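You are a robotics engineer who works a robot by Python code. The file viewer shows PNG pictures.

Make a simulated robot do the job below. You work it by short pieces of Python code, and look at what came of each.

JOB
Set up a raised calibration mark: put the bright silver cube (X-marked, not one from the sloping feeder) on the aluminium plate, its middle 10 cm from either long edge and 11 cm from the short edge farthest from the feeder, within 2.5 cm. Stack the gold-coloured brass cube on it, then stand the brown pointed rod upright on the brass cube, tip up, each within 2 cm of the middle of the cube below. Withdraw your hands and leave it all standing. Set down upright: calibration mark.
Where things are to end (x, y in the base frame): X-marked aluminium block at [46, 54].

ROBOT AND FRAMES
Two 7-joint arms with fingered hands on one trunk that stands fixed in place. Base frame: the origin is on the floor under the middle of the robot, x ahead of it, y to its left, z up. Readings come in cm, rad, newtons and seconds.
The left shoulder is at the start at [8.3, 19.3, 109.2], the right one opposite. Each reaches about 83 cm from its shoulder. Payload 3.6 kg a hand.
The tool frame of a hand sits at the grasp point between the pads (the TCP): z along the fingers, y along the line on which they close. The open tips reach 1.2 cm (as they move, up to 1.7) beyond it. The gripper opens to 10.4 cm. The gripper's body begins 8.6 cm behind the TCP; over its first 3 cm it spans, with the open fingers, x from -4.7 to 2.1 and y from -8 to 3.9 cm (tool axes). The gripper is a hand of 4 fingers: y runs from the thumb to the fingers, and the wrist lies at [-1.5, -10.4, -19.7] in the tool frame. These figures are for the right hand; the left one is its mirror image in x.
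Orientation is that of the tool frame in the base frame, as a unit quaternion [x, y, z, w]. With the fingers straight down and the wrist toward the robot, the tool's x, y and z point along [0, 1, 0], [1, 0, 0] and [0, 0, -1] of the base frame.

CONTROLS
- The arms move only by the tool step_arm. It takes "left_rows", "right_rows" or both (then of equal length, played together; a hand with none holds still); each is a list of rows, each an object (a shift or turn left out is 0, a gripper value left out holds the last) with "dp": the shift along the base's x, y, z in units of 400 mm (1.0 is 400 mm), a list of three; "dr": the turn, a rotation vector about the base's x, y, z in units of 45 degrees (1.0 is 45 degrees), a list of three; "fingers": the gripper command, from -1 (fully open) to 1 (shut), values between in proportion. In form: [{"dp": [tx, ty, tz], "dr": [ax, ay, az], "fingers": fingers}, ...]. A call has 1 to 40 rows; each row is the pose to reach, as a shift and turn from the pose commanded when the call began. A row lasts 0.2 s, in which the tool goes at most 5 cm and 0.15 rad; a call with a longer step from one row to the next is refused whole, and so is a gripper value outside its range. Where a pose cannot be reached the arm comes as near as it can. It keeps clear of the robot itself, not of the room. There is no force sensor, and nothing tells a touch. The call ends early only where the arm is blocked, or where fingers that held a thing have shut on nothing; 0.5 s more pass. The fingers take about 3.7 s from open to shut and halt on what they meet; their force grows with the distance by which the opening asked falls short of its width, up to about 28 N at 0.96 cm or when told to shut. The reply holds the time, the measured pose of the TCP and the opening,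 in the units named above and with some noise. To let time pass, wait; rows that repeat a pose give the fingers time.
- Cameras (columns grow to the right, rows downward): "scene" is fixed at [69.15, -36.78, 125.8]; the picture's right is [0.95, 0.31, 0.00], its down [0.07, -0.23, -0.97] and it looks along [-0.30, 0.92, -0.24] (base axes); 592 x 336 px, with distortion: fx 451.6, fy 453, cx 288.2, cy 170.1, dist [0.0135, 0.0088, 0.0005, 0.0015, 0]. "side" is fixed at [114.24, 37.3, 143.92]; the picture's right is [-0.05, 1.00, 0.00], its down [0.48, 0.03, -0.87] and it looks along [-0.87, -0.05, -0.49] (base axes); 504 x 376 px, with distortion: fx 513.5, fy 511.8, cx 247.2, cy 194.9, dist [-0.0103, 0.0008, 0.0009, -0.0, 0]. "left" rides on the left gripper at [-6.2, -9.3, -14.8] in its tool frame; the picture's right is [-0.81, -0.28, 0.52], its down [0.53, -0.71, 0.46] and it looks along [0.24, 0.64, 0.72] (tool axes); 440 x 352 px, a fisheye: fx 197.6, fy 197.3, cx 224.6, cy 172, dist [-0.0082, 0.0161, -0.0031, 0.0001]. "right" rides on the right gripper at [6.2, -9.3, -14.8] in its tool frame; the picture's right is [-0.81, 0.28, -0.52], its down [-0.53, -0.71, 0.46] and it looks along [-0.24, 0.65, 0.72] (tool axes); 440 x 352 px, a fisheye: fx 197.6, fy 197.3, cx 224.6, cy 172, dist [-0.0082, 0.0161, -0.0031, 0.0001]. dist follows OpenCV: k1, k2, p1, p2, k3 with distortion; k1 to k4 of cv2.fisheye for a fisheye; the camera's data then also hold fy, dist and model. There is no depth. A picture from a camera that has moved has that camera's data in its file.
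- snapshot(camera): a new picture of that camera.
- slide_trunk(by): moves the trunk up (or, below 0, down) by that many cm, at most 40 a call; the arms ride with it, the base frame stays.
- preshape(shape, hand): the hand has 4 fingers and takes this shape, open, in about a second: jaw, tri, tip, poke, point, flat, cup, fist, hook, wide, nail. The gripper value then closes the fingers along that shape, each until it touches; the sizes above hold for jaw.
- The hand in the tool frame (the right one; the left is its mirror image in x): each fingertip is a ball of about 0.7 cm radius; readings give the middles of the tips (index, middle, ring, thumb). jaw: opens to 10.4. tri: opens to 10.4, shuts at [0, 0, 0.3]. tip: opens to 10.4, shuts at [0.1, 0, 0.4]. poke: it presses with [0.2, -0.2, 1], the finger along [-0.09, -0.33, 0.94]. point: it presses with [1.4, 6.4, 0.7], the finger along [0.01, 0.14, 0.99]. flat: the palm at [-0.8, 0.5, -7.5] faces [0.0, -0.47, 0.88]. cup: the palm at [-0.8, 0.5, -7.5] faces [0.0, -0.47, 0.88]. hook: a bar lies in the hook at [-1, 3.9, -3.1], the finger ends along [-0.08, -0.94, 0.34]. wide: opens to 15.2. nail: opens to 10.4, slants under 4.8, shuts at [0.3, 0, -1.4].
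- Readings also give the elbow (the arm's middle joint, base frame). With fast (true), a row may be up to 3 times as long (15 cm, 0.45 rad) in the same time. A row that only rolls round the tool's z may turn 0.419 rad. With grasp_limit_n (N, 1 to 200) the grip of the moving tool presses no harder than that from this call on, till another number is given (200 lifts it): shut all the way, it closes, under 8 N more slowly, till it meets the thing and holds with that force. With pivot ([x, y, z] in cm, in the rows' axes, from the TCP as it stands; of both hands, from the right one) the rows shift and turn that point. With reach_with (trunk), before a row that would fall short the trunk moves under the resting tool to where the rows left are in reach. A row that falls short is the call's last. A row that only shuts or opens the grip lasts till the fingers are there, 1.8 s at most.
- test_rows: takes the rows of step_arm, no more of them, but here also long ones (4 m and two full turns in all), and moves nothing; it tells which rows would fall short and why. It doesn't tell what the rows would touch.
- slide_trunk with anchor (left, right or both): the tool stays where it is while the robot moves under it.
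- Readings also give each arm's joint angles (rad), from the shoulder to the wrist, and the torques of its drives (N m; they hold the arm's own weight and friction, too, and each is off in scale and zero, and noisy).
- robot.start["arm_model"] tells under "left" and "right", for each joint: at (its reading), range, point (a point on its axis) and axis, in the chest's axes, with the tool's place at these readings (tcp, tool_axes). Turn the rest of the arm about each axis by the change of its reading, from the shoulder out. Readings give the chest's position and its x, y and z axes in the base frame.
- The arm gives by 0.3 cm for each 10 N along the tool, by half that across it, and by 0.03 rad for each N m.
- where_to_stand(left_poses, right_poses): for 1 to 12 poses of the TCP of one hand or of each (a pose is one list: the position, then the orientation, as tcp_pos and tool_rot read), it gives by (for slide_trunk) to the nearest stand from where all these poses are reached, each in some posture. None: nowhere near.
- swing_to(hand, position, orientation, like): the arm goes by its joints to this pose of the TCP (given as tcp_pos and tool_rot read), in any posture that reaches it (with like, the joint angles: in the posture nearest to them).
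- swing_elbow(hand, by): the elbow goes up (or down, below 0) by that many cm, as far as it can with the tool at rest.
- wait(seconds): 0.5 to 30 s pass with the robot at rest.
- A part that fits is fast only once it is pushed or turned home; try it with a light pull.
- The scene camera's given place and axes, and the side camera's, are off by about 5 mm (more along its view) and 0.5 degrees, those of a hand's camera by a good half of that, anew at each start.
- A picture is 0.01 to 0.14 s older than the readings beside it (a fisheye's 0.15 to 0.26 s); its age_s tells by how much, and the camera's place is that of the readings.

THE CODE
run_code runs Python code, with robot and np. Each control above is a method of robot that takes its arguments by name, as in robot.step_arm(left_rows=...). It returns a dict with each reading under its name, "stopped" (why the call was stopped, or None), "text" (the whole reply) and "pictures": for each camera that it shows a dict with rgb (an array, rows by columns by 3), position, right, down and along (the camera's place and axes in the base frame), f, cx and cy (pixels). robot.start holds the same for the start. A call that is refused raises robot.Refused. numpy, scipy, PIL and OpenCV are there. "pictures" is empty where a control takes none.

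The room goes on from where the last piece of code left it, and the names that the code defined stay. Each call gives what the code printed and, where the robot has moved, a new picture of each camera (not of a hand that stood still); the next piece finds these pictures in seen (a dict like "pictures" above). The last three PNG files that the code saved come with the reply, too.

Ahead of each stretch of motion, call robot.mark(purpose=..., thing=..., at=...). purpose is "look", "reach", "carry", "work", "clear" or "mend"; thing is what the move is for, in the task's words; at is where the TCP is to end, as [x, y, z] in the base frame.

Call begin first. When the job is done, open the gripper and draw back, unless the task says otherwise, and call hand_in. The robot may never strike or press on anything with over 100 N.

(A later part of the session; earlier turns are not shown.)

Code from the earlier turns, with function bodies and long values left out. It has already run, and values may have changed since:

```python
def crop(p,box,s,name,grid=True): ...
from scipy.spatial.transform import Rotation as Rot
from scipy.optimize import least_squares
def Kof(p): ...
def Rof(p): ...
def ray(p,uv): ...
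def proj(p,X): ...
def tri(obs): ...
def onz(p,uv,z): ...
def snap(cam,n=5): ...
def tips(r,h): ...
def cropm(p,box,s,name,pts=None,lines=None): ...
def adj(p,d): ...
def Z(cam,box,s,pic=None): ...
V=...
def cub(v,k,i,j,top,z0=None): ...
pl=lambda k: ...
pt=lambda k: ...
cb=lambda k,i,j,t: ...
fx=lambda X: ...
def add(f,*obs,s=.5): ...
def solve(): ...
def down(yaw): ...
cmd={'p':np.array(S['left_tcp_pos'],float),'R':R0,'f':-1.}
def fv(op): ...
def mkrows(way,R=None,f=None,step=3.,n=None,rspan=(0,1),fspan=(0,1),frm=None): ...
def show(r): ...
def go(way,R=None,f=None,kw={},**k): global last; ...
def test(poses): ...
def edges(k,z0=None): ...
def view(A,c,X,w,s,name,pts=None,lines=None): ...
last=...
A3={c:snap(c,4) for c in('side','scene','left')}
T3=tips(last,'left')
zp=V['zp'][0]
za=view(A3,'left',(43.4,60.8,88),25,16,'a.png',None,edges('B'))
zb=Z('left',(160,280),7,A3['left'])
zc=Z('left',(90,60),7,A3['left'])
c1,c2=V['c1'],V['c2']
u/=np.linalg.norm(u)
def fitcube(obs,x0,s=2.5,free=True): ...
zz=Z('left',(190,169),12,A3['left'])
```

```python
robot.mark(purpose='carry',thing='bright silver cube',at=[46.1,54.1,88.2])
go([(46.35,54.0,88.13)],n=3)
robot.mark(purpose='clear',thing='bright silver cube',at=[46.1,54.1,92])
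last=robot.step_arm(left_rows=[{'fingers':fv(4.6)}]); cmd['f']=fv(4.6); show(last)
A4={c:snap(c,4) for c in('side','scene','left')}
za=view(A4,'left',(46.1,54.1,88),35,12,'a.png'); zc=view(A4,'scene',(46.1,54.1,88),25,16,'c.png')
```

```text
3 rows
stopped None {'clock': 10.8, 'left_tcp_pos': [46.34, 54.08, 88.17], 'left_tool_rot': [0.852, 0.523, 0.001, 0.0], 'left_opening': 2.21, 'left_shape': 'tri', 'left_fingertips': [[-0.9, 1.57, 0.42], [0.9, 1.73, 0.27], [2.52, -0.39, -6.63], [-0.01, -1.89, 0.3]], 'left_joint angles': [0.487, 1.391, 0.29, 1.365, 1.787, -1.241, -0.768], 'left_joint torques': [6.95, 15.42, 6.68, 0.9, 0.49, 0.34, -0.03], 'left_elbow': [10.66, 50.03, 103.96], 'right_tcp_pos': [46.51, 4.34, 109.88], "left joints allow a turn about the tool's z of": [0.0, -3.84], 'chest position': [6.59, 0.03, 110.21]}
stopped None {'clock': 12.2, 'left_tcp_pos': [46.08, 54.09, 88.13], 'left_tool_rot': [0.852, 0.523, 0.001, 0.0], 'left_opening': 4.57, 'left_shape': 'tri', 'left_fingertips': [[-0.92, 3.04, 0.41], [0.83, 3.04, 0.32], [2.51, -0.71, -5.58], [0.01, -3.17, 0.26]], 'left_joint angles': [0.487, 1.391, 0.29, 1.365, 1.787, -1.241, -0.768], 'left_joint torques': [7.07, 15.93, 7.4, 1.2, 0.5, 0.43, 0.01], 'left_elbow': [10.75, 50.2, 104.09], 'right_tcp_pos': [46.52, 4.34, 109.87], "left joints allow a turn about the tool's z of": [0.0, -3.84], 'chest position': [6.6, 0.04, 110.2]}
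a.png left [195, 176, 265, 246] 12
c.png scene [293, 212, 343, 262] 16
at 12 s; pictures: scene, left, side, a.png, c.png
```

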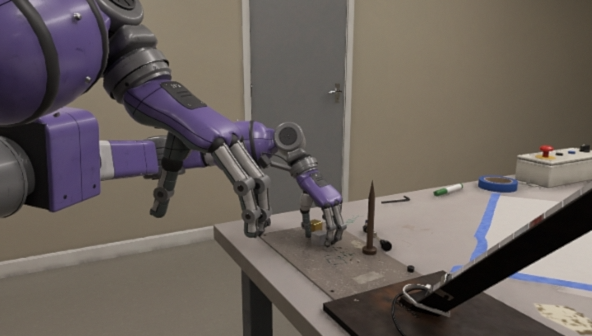

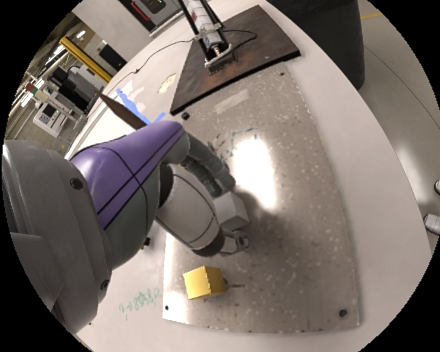

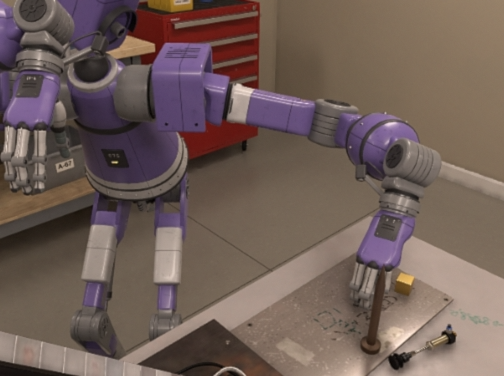

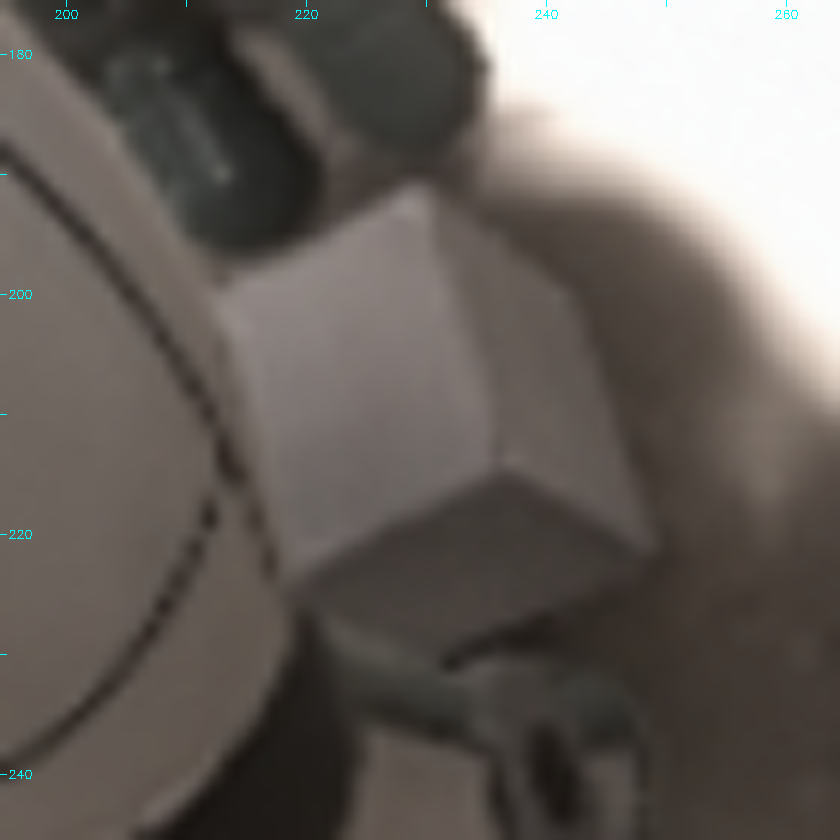

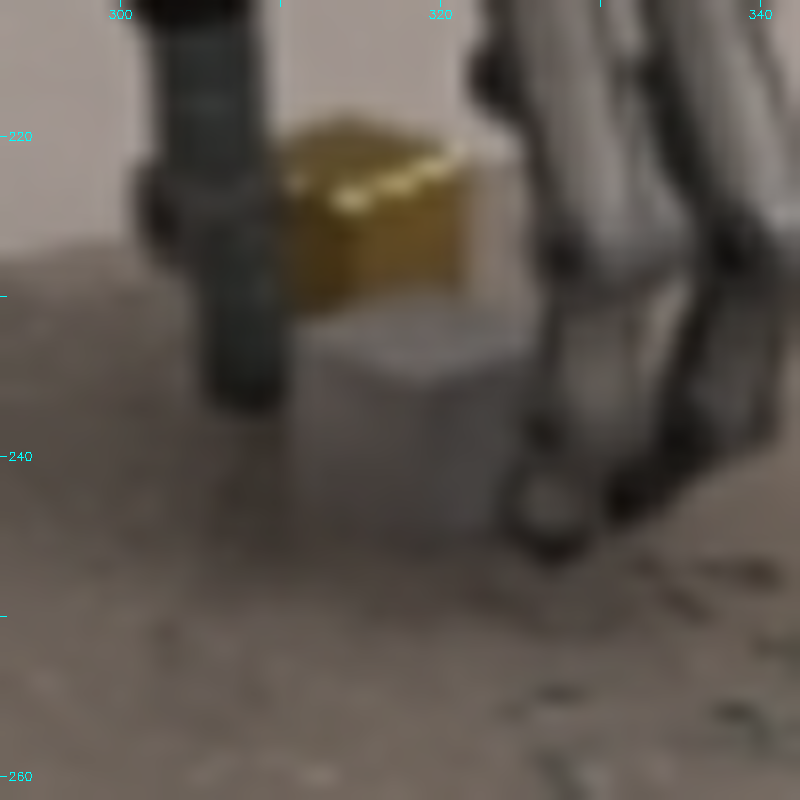

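```python
xs=fitcube([((1,1,1),za(211,293)),((1,-1,1),za(421,177)),((-1,-1,1),za(507,466)),((-1,1,1),za(281,588)),((-1,-1,-1),za(658,552)),((1,-1,-1),za(573,289)),((1,-1,1),zc(425,386))],[46.1,54.1,87.95,0,0,-27],free=False)
off=np.array([-.28,.11,0.0])
B=np.r_[V['B'][:2],88.4]
robot.mark(purpose='reach',thing='gold-coloured brass cube',at=B.round(1).tolist())
b=B-off
go([(46.3,54.1,91.3),(45.1,57.3,92.8),(b[0]+.05,b[1]-.1,91.3),b],R=down(-28),n=9)
A5={c:snap(c,4) for c in('side','scene','left')}
T5=tips(last,'left')
V['S2']=[xs[0],xs[1],np.radians(xs[5]),2.5]
za=view(A5,'left',B,50,9,'a.png',T5,edges('B')); zb=view(A5,'side',(46.1,54.1,88),25,16,'b.png',None,edges('S2')); zc=view(A5,'left',(46.1,54.1,88),25,16,'c.png',None,edges('S2'))
```

```text
cube [ 46.15  54.12  87.89  -0.    -0.   -31.39] [-6.5  2.8  3.5 -1.8  3.4 -1.4 -8.   1.3  2.8 -0.8  2.8 -1.2 -1.4 -0.1 -0.  -0.  -2. ]
9 rows
stopped None {'clock': 14.5, 'left_tcp_pos': [43.67, 60.69, 88.57], 'left_tool_rot': [0.857, 0.516, -0.002, 0.0], 'left_opening': 4.59, 'left_shape': 'tri', 'left_fingertips': [[-0.92, 3.04, 0.41], [0.83, 3.04, 0.32], [2.51, -0.71, -5.58], [0.01, -3.17, 0.26]], 'left_joint angles': [0.269, 1.616, 0.192, 1.054, 2.244, -1.175, -1.136], 'left_joint torques': [6.98, 16.1, 6.67, -0.76, 0.51, 0.19, 0.02], 'left_elbow': [11.59, 50.32, 109.87], 'right_tcp_pos': [46.52, 4.35, 109.88], "left joints allow a turn about the tool's z of": [0.0, 0.0], 'chest position': [6.65, -0.03, 110.36]}
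a.png left [181, 160, 281, 260] 9
b.png side [343, 267, 393, 317] 16
c.png left [228, 122, 278, 172] 16
at 14 s; pictures: scene, left, side, a.png, b.png, c.png
```

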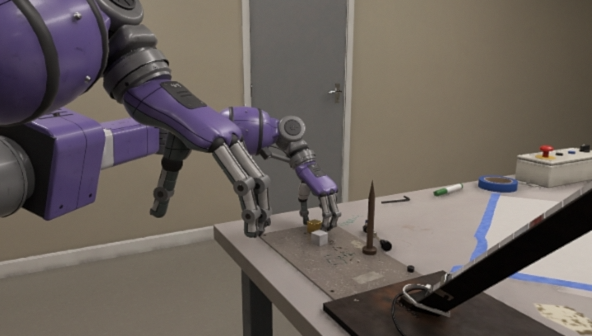

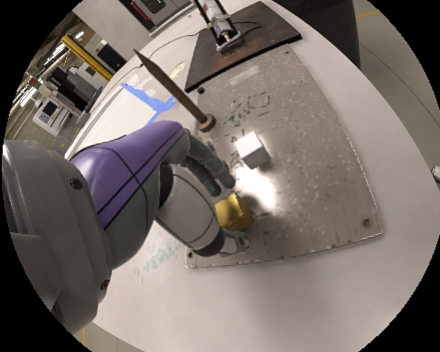

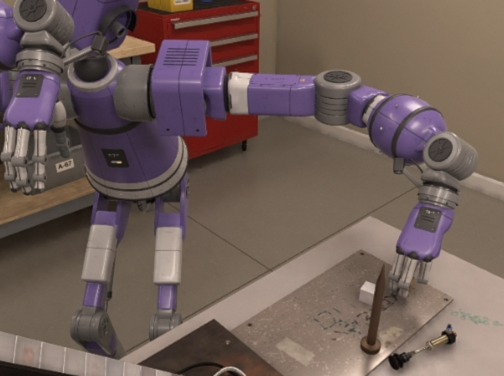

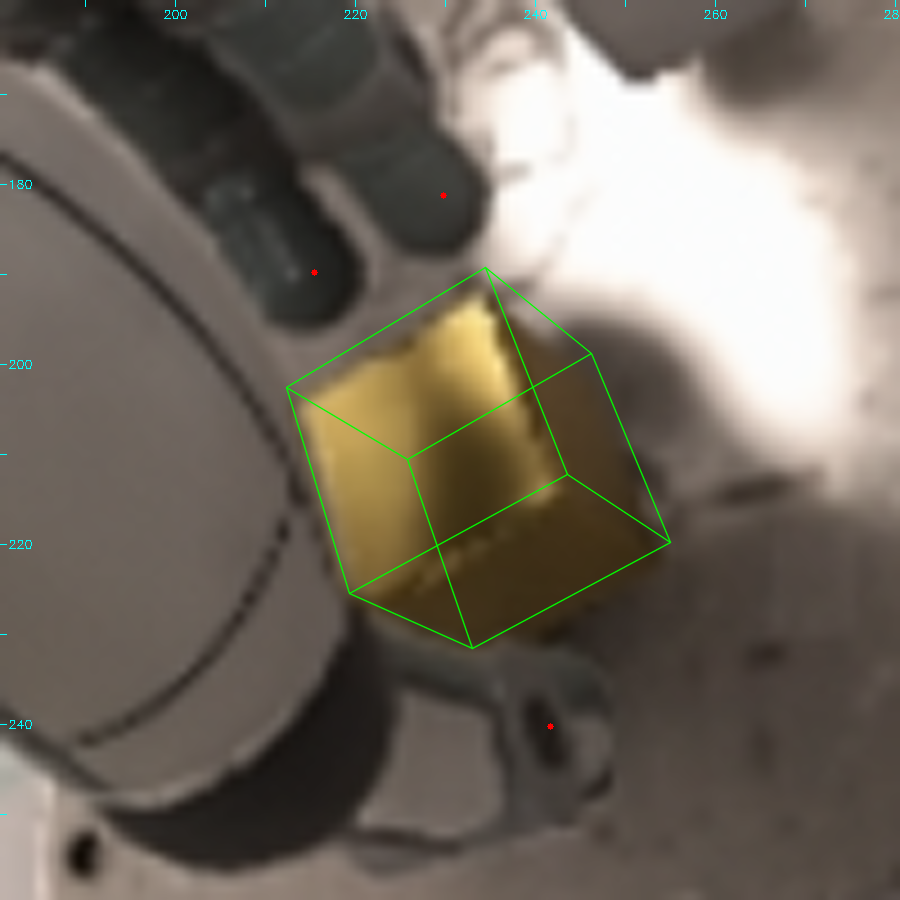

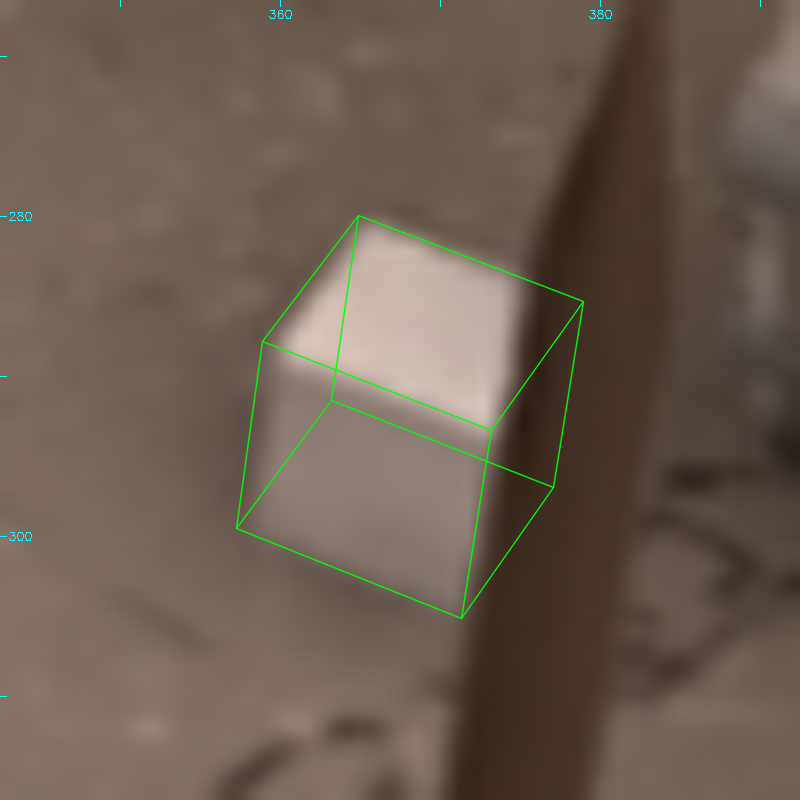

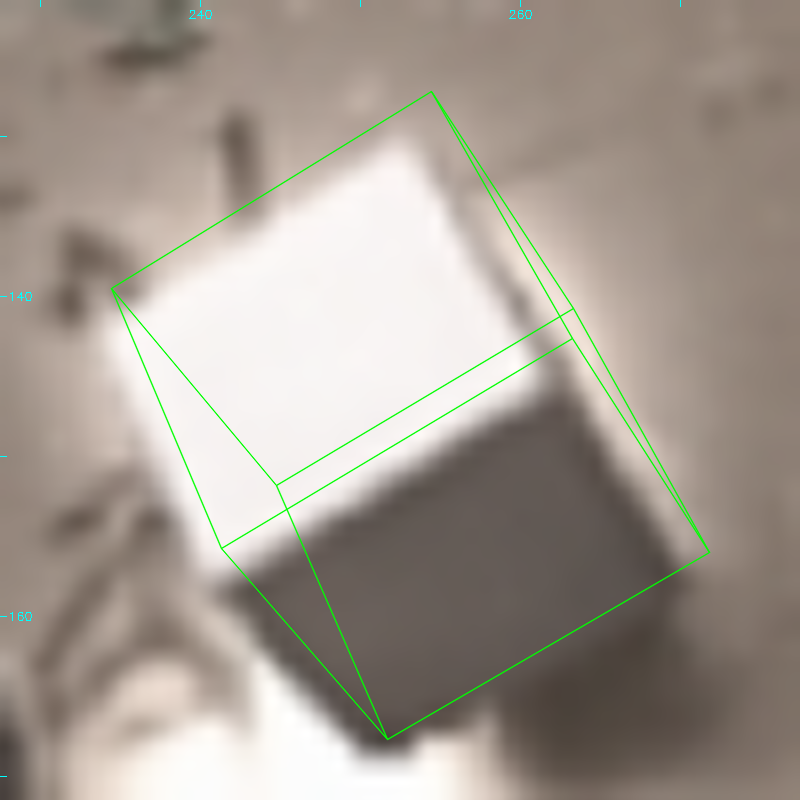

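```python
add(cb('S2',-1,-1,1),zb(364,217),zc(547,394)); add(cb('S2',1,-1,1),zb(274,358),zc(407,128)); add(cb('S2',1,-1,0),zb(246,535)); add(cb('S2',1,1,1),zc(97,328)); add(cb('S2',-1,1,1),zc(209,592)); add(cb('S2',-1,1,0),zc(372,772)); add(cb('S2',-1,-1,0),zc(700,590))
add(cb('B',1,1,1),za(295,404)); add(cb('B',1,-1,1),za(486,289)); add(cb('B',-1,-1,1),za(560,495)); add(cb('B',-1,-1,0),za(668,555),s=1)
z4=Z('left',(195,176),12,A4['left']); z4s=Z('scene',(293,212),16,A4['scene'])
add(cb('S2',1,-1,1),z4(421,177),z4s(425,386)); add(cb('S2',-1,-1,1),z4(507,466)); add(cb('S2',-1,-1,0),z4(658,552)); add(cb('S2',1,-1,0),z4(573,289))
d=np.array([-.15,0,-.2])
last=robot.step_arm(left_rows=[{'dp':(d/40).tolist(),'fingers':fv(4.0)},{'dp':(d/40).tolist(),'fingers':1}],grasp_limit_n=10); cmd['f']=1; cmd['p']=cmd['p']+d; show(last)
A6={c:snap(c,4) for c in('side','scene','left')}; r6=last
za=view(A6,'left',B,35,12,'a.png'); zb=view(A6,'scene',(46.1,54.1,89),25,16,'b.png'); zc=view(A5,'left',(57.3,52.8,95),55,8,'c.png',[np.r_[V['rod'][:2],V['zp'][0]+V['rod'][i]] for i in(2,3)])
```

```text
stopped None {'clock': 16.6, 'left_tcp_pos': [43.74, 60.57, 88.18], 'left_tool_rot': [0.857, 0.516, -0.002, 0.0], 'left_opening': 1.99, 'left_shape': 'tri', 'left_fingertips': [[-0.78, 1.58, 0.43], [0.81, 1.56, 0.39], [2.55, -0.71, -6.14], [0.01, -1.88, 0.27]], 'left_joint angles': [0.304, 1.59, 0.194, 1.066, 2.197, -1.185, -1.119], 'left_joint torques': [6.36, 16.92, 6.73, -0.71, 0.6, 0.2, 0.01], 'left_elbow': [11.16, 50.27, 109.56], 'right_tcp_pos': [46.53, 4.35, 109.87], "left joints allow a turn about the tool's z of": [0.0, 0.0], 'chest position': [6.66, -0.04, 110.35]}
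a.png left [192, 176, 262, 246] 12
b.png scene [293, 208, 343, 258] 16
c.png left [116, 31, 226, 141] 8
at 17 s; pictures: scene, left, side, a.png, b.png, c.png
```

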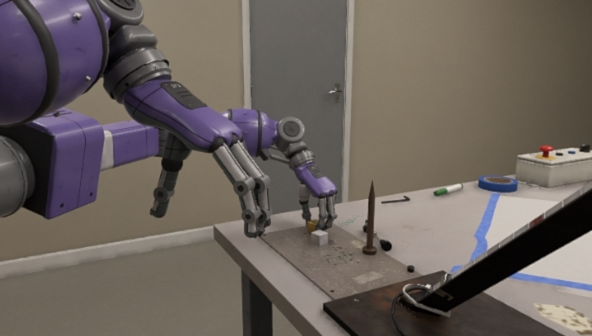

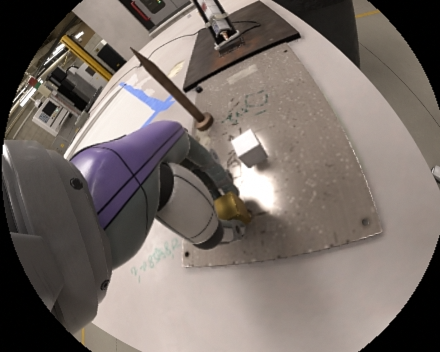

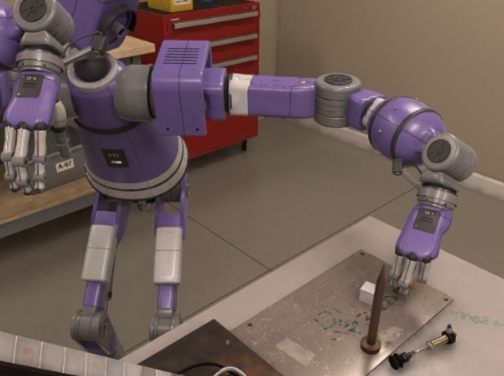

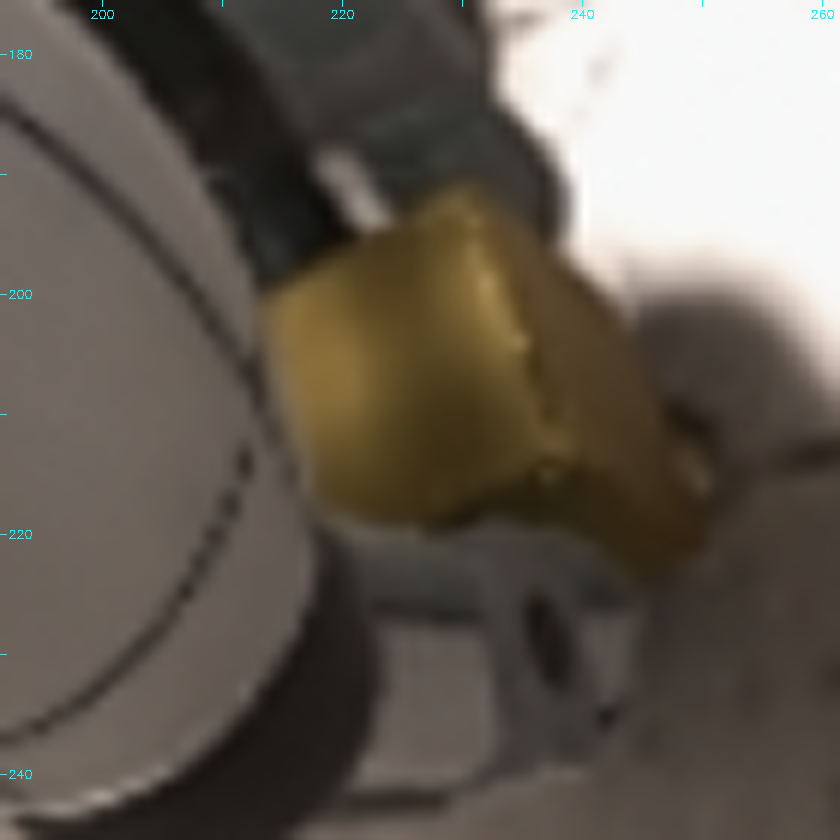

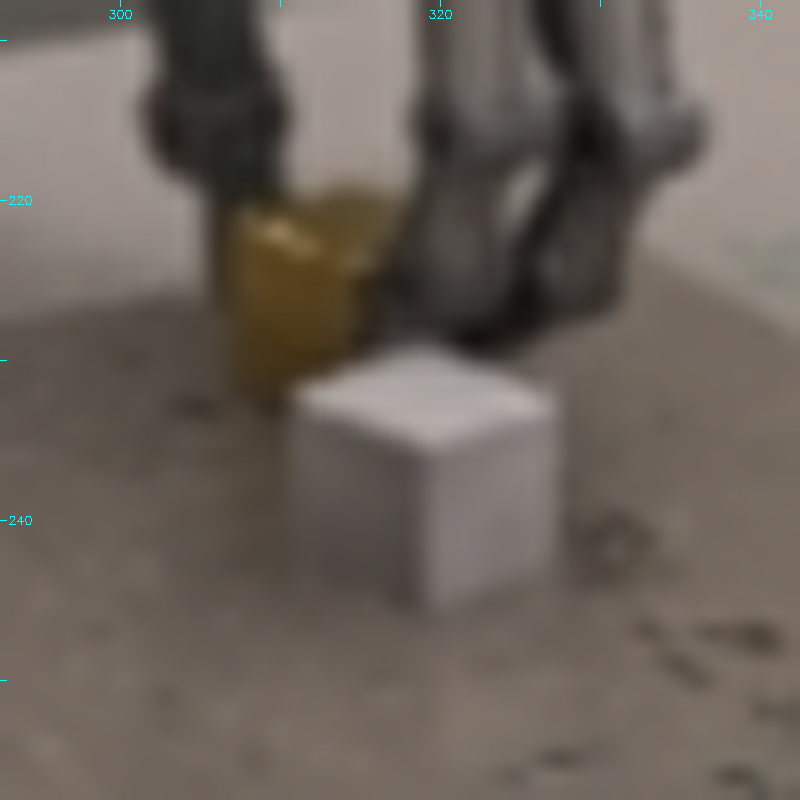

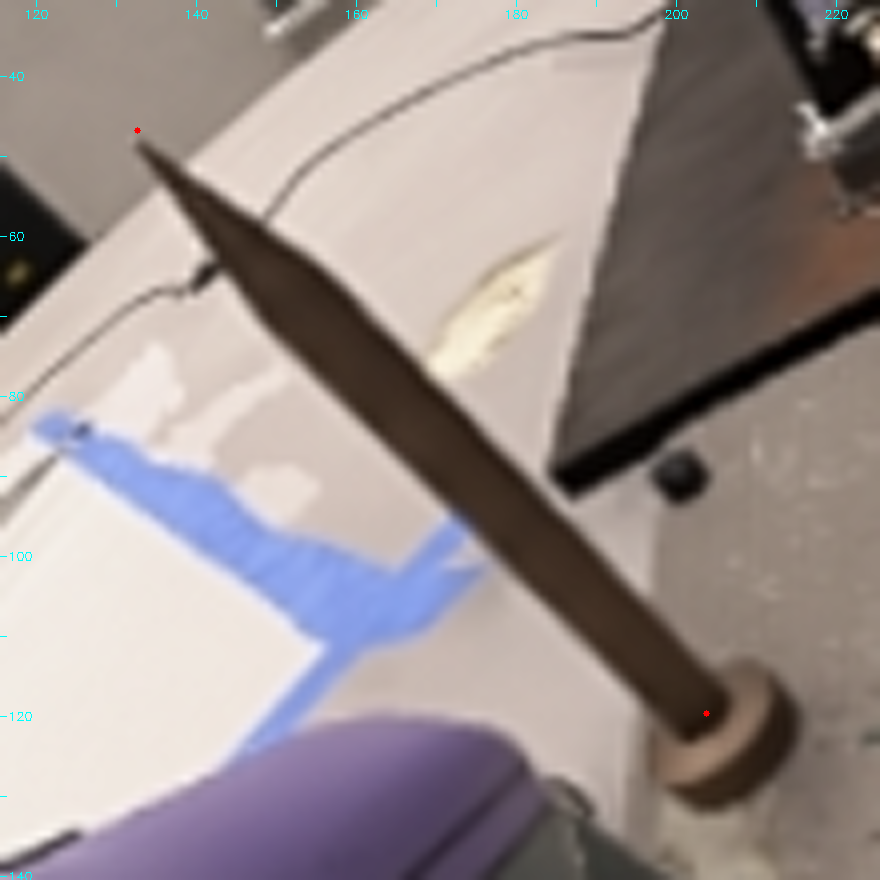

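```python
add(cb('S2',-1,-1,1),zb(287,400)); add(cb('S2',1,-1,1),zb(430,449)); add(cb('S2',1,1,1),zb(562,398)); add(cb('S2',-1,1,1),zb(420,347)); add(cb('S2',1,-1,0),zb(428,622),s=1)
add(lambda v:np.r_[v['rod'][:2],v['zp'][0]+v['rod'][2]],zc(133,137),s=.8); add(lambda v:np.r_[v['rod'][:2],v['zp'][0]+v['rod'][3]],zc(711,721),s=.8)
add(pt('knob'),zc(681,477)); add(pt('fb'),zc(548,470),s=1)
solve()
robot.mark(purpose='carry',thing='gold-coloured brass cube',at=[46.2,54.1,90.6])
p=cmd['p']
go([(p[0]+.1,p[1]-.3,91.3),(45.1,57.2,93.2),(46.3,54.3,92.8),(46.35,54.05,91.5)],R=down(-27),n=8)
A7={c:snap(c,5) for c in('side','scene','left')}; r7=last
zp=V['zp'][0]
E=edges('S2')+edges('S2',zp+last['left_tcp_pos'][2]-88.18)
za=view(A7,'left',(46.2,54.1,90),35,12,'a.png',None,E); zb=view(A7,'scene',(46.2,54.1,90),25,16,'b.png',None,E); zc=view(A7,'side',(46.2,54.1,90),25,16,'c.png',None,E)
```

```text
zp [86.609] +- [0.06]
h1 [33.074 55.15 ] +- [0.07 0.07]
h2 [45.683 67.377] +- [0.08 0.08]
h3 [53.444 34.591] +- [0.07 0.06]
c1 [31.391 55.15 ] +- [0.08 0.07]
c2 [45.256 68.799] +- [0.08 0.08]
rod [57.337 52.836 15.694  0.934] +- [0.08 0.06 0.07 0.08]
spot [58.107 31.414 87.447] +- [0.07 0.06 0.08]
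knob [65.956 46.577 87.107] +- [0.1  0.08 0.1 ]
S [50.803 37.889  0.003  2.484] +- [0.05 0.05 0.01 0.02]
B [43.483 60.751 -0.498  2.503] +- [0.06 0.05 0.01 0.02]
fa [53.125 28.757 87.316] +- [0.11 0.12 0.15]
fb [71.719 47.074 87.394] +- [0.14 0.13 0.14]
far [164.722 -24.893  87.885] +- [5.41 2.08 1.67]
side [-0.147 -0.163 -0.068  0.002 -0.004  0.001] +- [0.22 0.24 0.16 0.   0.   0.  ]
scene [-0.469 -0.031  1.307 -0.008  0.    -0.004] +- [0.17 0.17 0.27 0.   0.   0.  ]
left [-0.403  0.03   0.136  0.002 -0.007 -0.001] +- [0.06 0.06 0.07 0.   0.   0.  ]
right [ 0.101  0.176 -0.007  0.001 -0.004  0.002] +- [0.19 0.15 0.21 0.   0.   0.  ]
S2 [46.189 54.301 -0.527  2.512] +- [0.06 0.05 0.01 0.02]
rms 0.7163866570002527 [(58, 'left', array([ 2.1, -0.6])), (89, 'left', array([-0.2, -2.4])), (96, 'left', array([1. , 2.5])), (99, 'left', array([2., 2.])), (112, 'left', array([ 0.9, -3.1]))]
8 rows
stopped None {'clock': 18.7, 'left_tcp_pos': [46.21, 54.2, 91.68], 'left_tool_rot': [0.852, 0.524, 0.002, 0.0], 'left_opening': 1.97, 'left_shape': 'tri', 'left_fingertips': [[-0.82, 1.58, 0.42], [0.81, 1.56, 0.39], [2.45, -0.38, -6.58], [-0.07, -2.09, 0.26]], 'left_joint angles': [0.44, 1.468, 0.347, 1.358, 1.852, -1.262, -0.749], 'left_joint torques': [7.98, 16.74, 7.86, 0.76, 0.68, 0.55, 0.0], 'left_elbow': [10.92, 50.48, 106.58], 'right_tcp_pos': [46.53, 4.36, 109.87], "left joints allow a turn about the tool's z of": [0.0, -3.665], 'chest position': [6.66, -0.03, 110.35]}
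a.png left [202, 179, 272, 249] 12
b.png scene [294, 204, 344, 254] 16
c.png side [344, 258, 394, 308] 16
at 19 s; pictures: scene, left, side, a.png, b.png, c.png
```

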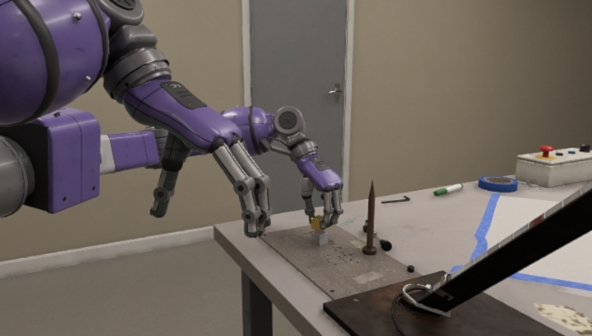

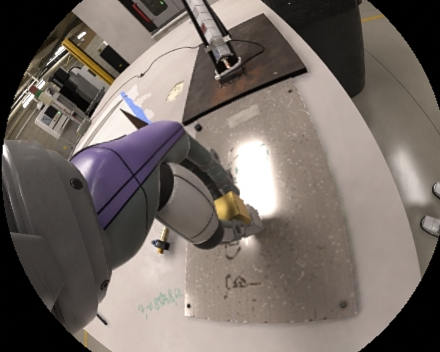

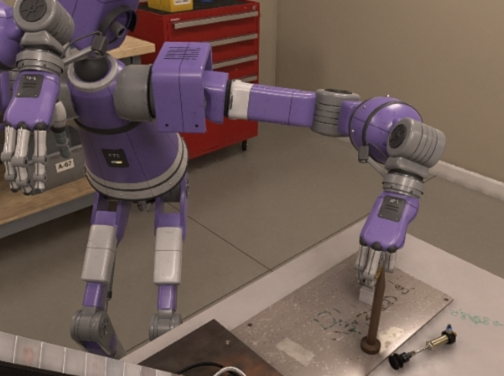

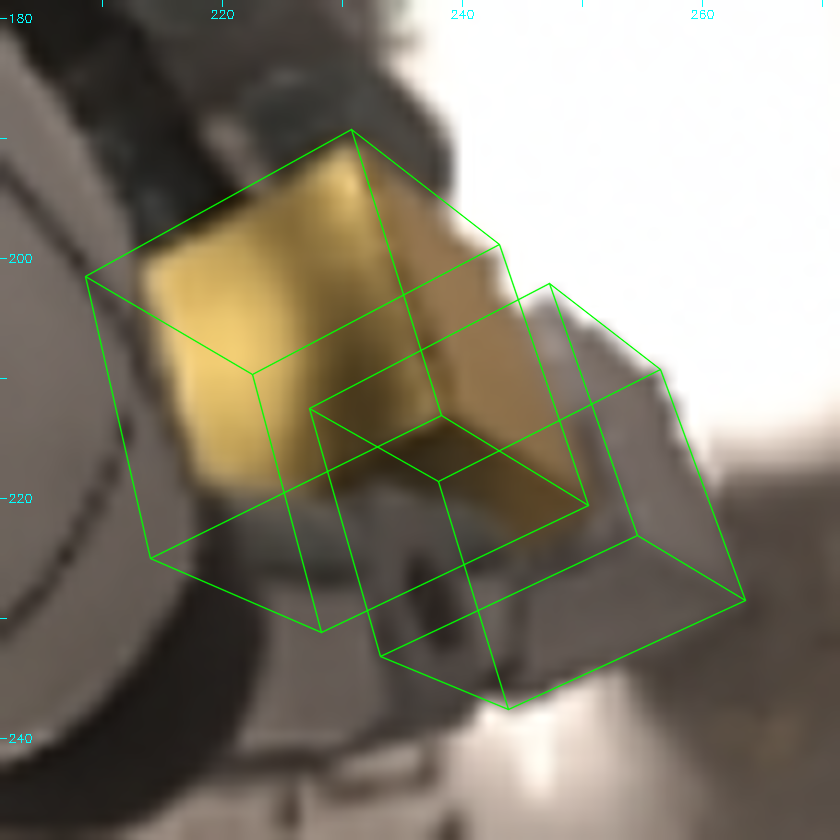

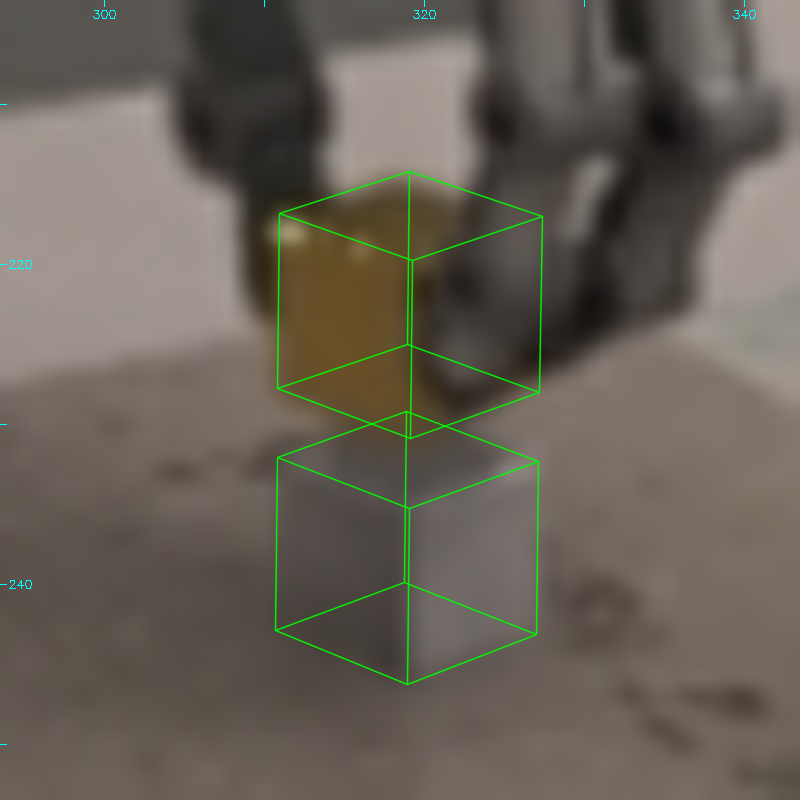

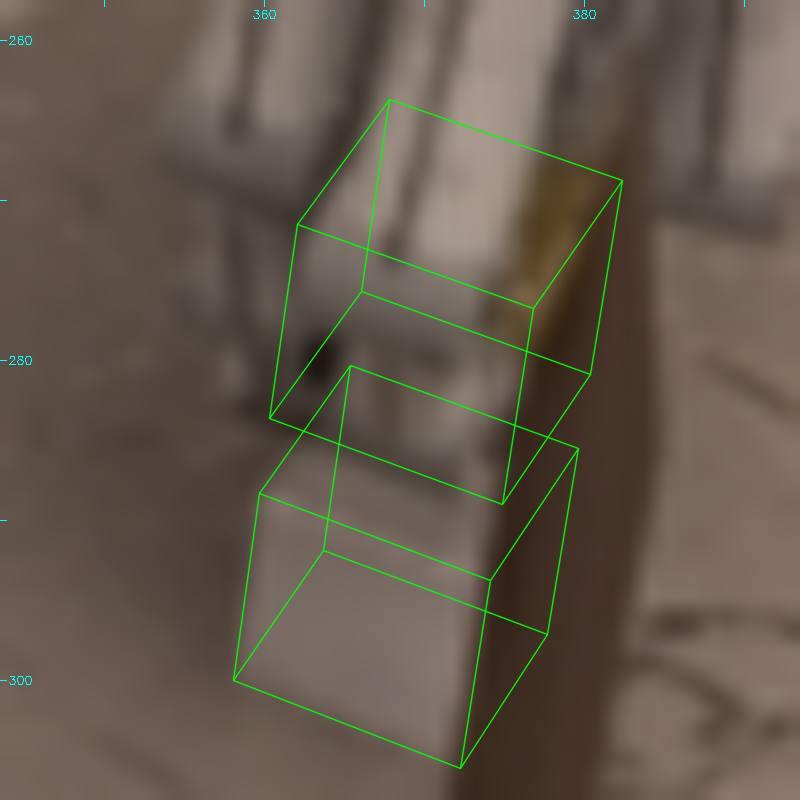

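```python
robot.mark(purpose='carry',thing='gold-coloured brass cube',at=[46.25,54.2,90.7])
go([cmd['p']+np.array([.06,0,-.95])],n=3)
A8={c:snap(c,4) for c in('scene',)}
E=edges('S2')+edges('S2',zp+2.5)
zb=view(A8,'scene',(46.2,54.1,90),25,16,'b.png')
if last['left_tcp_pos'][2]<90.82:
    robot.mark(purpose='clear',thing='gold-coloured brass cube',at=[46.25,54.2,95])
    last=robot.step_arm(left_rows=[{'fingers':fv(4.6)}]); cmd['f']=fv(4.6); show(last)
    A9={c:snap(c,4) for c in('side','scene','left')}
    za=view(A9,'left',(46.2,54.1,90),35,12,'a.png'); zc=view(A9,'scene',(46.2,54.1,90),25,16,'c.png')
```

```text
3 rows
stopped None {'clock': 19.5, 'left_tcp_pos': [46.38, 54.09, 90.74], 'left_tool_rot': [0.852, 0.523, 0.002, 0.0], 'left_opening': 1.97, 'left_shape': 'tri', 'left_fingertips': [[-0.82, 1.58, 0.42], [0.81, 1.56, 0.39], [2.45, -0.38, -6.58], [-0.07, -2.09, 0.26]], 'left_joint angles': [0.438, 1.464, 0.323, 1.358, 1.859, -1.236, -0.759], 'left_joint torques': [6.51, 15.54, 7.69, 0.99, 0.44, 0.33, 0.01], 'left_elbow': [10.78, 50.35, 106.58], 'right_tcp_pos': [46.53, 4.35, 109.87], "left joints allow a turn about the tool's z of": [0.0, -3.665], 'chest position': [6.66, -0.04, 110.35]}
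b.png scene [294, 204, 344, 254] 16
stopped None {'clock': 20.9, 'left_tcp_pos': [46.35, 54.07, 90.72], 'left_tool_rot': [0.852, 0.523, 0.002, 0.0], 'left_opening': 4.48, 'left_shape': 'tri', 'left_fingertips': [[-0.93, 3.04, 0.38], [0.84, 3.01, 0.44], [2.5, -0.77, -5.56], [0.06, -3.04, 0.33]], 'left_joint angles': [0.438, 1.463, 0.323, 1.36, 1.857, -1.236, -0.759], 'left_joint torques': [6.98, 15.56, 7.5, 0.72, 0.46, 0.44, 0.01], 'left_elbow': [10.78, 50.35, 106.58], 'right_tcp_pos': [46.52, 4.35, 109.87], "left joints allow a turn about the tool's z of": [0.0, -3.665], 'chest position': [6.66, -0.04, 110.35]}
a.png left [200, 177, 270, 247] 12
c.png scene [294, 204, 344, 254] 16
at 21 s; pictures: scene, left, side, b.png, a.png, c.png
```

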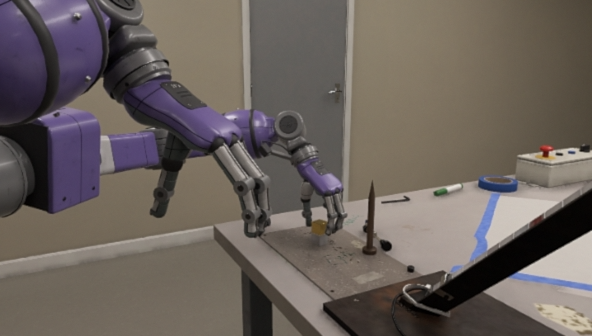

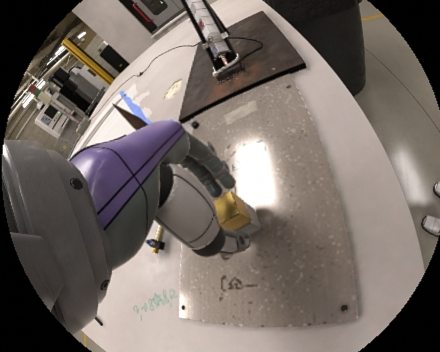

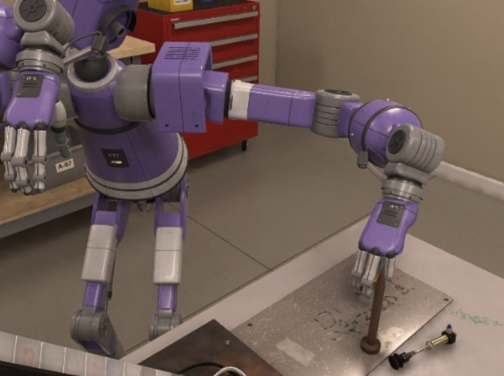

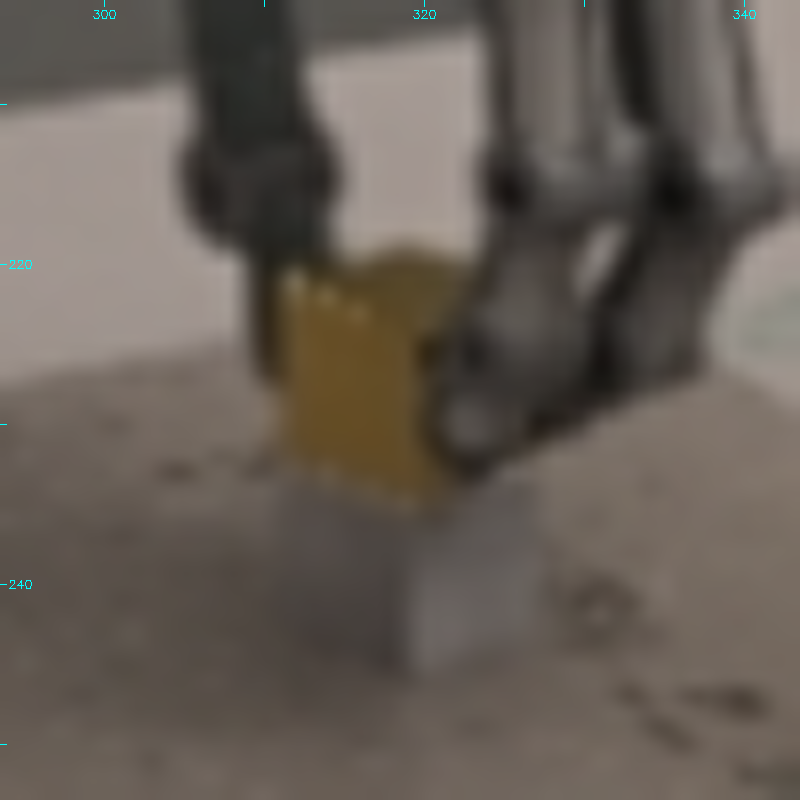

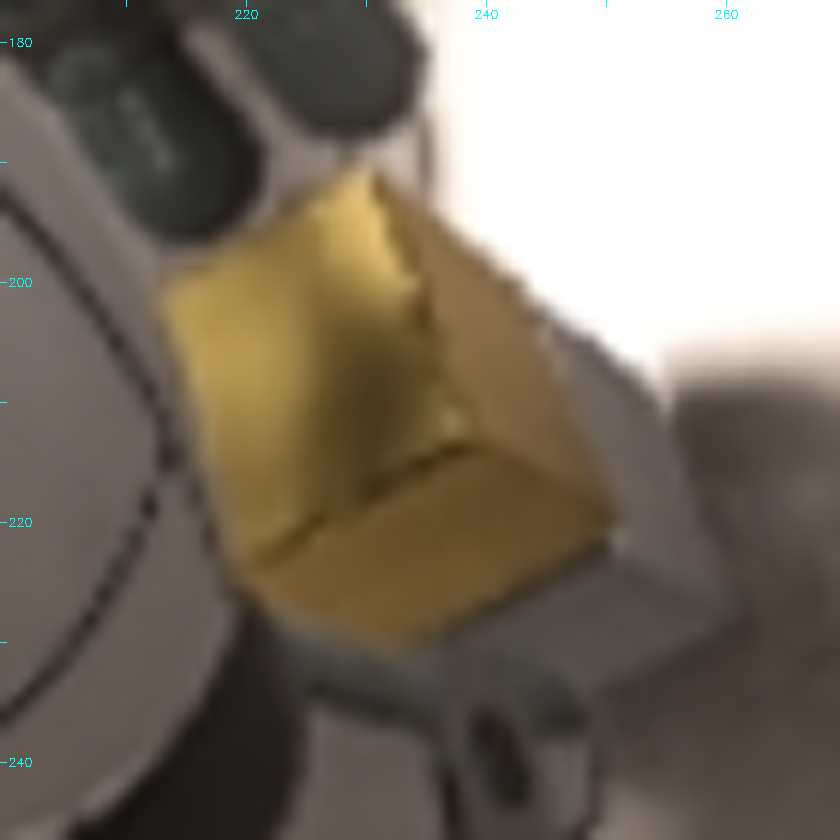

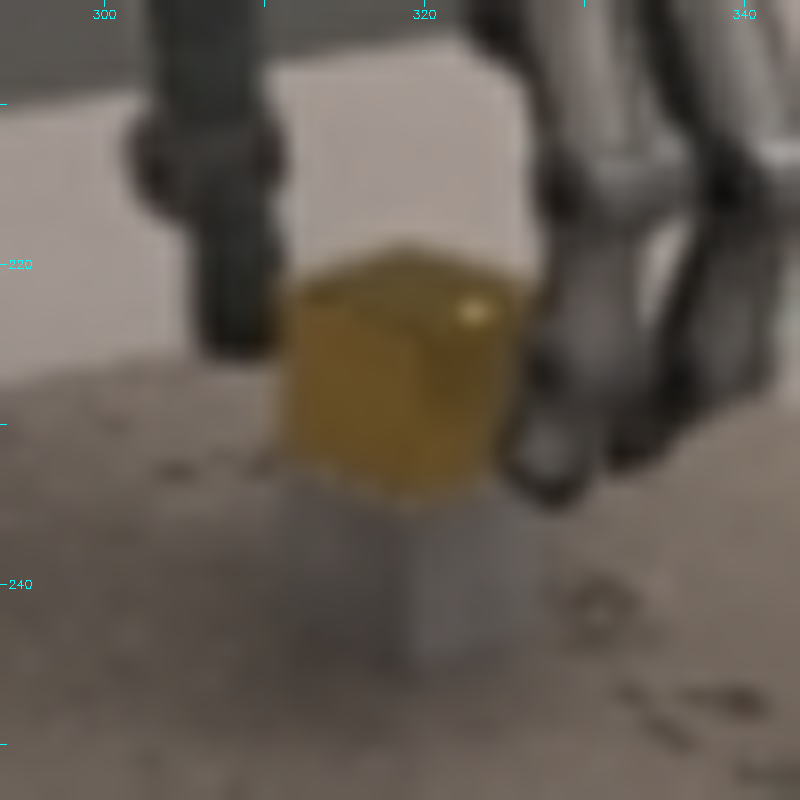

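```python
z5=Z('left',(116,31),8,A5['left']); p5=adj(A5['left'],V['left']); rx=V['rod'][:2]
def nearaxis(p,uv,xy):
    o,d=ray(p,uv); t=(xy-o[:2])@d[:2]/(d[:2]@d[:2]); X=o+t*d; n=np.array([-d[1],d[0]])/np.linalg.norm(d[:2]); return round(X[2],2),round((X[:2]-xy)@n,2)
for q in[(320,262),(264,322),(480,428),(420,480),(722,685),(672,730),(755,662),(652,780)]: print(q,nearaxis(p5,z5(*q)[2],rx))
G=np.r_[rx,97.2]
way=[(46.45,54.05,96),(48,53.8,103.5),(52.5,53.3,106.3),(56.9,52.85,104.8),(G[0]+.05,G[1]-.05,101.5),G+[.05,-.05,-.1]]
rows=mkrows(way,down(10),fv(4.0),rspan=(.25,.7),fspan=(.4,.8),step=3.2); print(len(rows)); print(robot.test_rows(left_rows=rows)['text'])
for r in rows: print((cmd['p']+40*np.array(r['dp'])).round(1),round(-27+45*r['dr'][2]))
```

```text
(320, 262) (np.float64(98.8), np.float64(-0.61))
(264, 322) (np.float64(98.72), np.float64(0.64))
(480, 428) (np.float64(94.87), np.float64(-0.62))
(420, 480) (np.float64(94.92), np.float64(0.67))
(722, 685) (np.float64(87.92), np.float64(-0.66))
(672, 730) (np.float64(87.94), np.float64(0.59))
(755, 662) (np.float64(87.85), np.float64(-1.4))
(652, 780) (np.float64(87.48), np.float64(1.51))
16
every row is in reach
left fingertips at the last pose, as now bent (base frame): [[60.4, 52.5, 96.7], [60.1, 54.2, 96.7], [56.2, 55.2, 102.7], [54.3, 52.3, 96.8]]
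[46.4 54.  90.9] -27
[46.4 54.  91.9] -27
[46.4 54.  93.4] -27
[46.4 54.  95.4] -27
[46.6 54.  97.8] -25
[ 47.   54.  100.6] -20
[ 47.8  53.8 103.1] -13
[ 49.6  53.6 105.1] -5
[ 52.4  53.3 106.3] 2
[ 55.4  53.  105.7] 7
[ 57.   52.8 104.4] 10
[ 57.4  52.8 101.9] 10
[ 57.4  52.8 100. ] 10
[57.4 52.8 98.4] 10
[57.4 52.8 97.4] 10
[57.4 52.8 97.1] 10
at 21 s; pictures: scene, side
```

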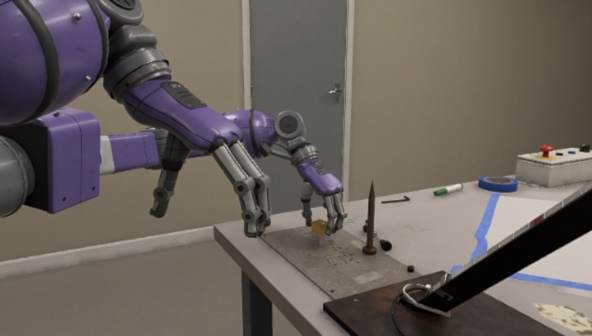

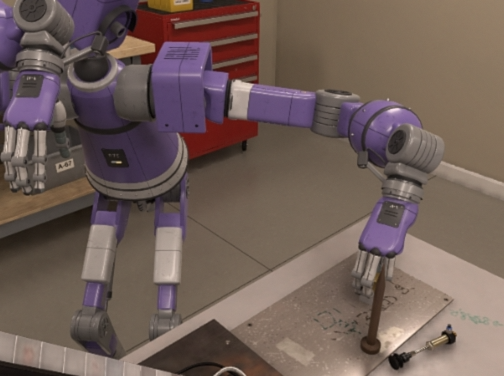

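```python
G=np.r_[rx,97.5]
robot.mark(purpose='reach',thing='brown pointed rod',at=G.round(1).tolist())
go([(46.45,54.05,96),(48,53.8,103.5),(52.5,53.3,106.3),(56.9,52.85,104.8),(G[0]+.05,G[1]-.03,101.)],down(10),fv(4.0),rspan=(.25,.8),fspan=(.4,.8),step=3.2)
A10={c:snap(c,5) for c in('side','scene','left')}; r10=last; T10=tips(last,'left')
L=[(np.r_[rx,87.5],np.r_[rx,95]),(np.r_[rx,95],np.r_[rx,102.3])]
za=view(A10,'left',np.r_[rx,99],55,8,'a.png',T10,L); zb=view(A10,'scene',np.r_[rx,103],40,10,'b.png',T10,L); zc=view(A10,'side',np.r_[rx,100],40,10,'c.png',T10,L)
```

```text
13 rows
stopped None {'clock': 23.9, 'left_tcp_pos': [57.26, 52.84, 101.07], 'left_tool_rot': [0.642, 0.767, 0.0, 0.0], 'left_opening': 4.02, 'left_shape': 'tri', 'left_fingertips': [[-0.92, 2.7, 0.41], [0.91, 2.71, 0.4], [2.5, -0.77, -5.56], [0.0, -2.76, 0.28]], 'left_joint angles': [0.035, 2.046, 0.4, 1.251, 1.96, -0.881, 0.084], 'left_joint torques': [11.17, 12.08, 6.69, -2.85, -0.04, 0.72, 0.05], 'left_elbow': [18.53, 46.68, 121.08], 'right_tcp_pos': [46.53, 4.35, 109.87], "left joints allow a turn about the tool's z of": [0.873, -1.92], 'chest position': [6.67, -0.04, 110.35]}
a.png left [184, 160, 294, 270] 8
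b.png scene [332, 136, 412, 216] 10
c.png side [341, 237, 421, 317] 10
at 24 s; pictures: scene, left, side, a.png, b.png, c.png
```

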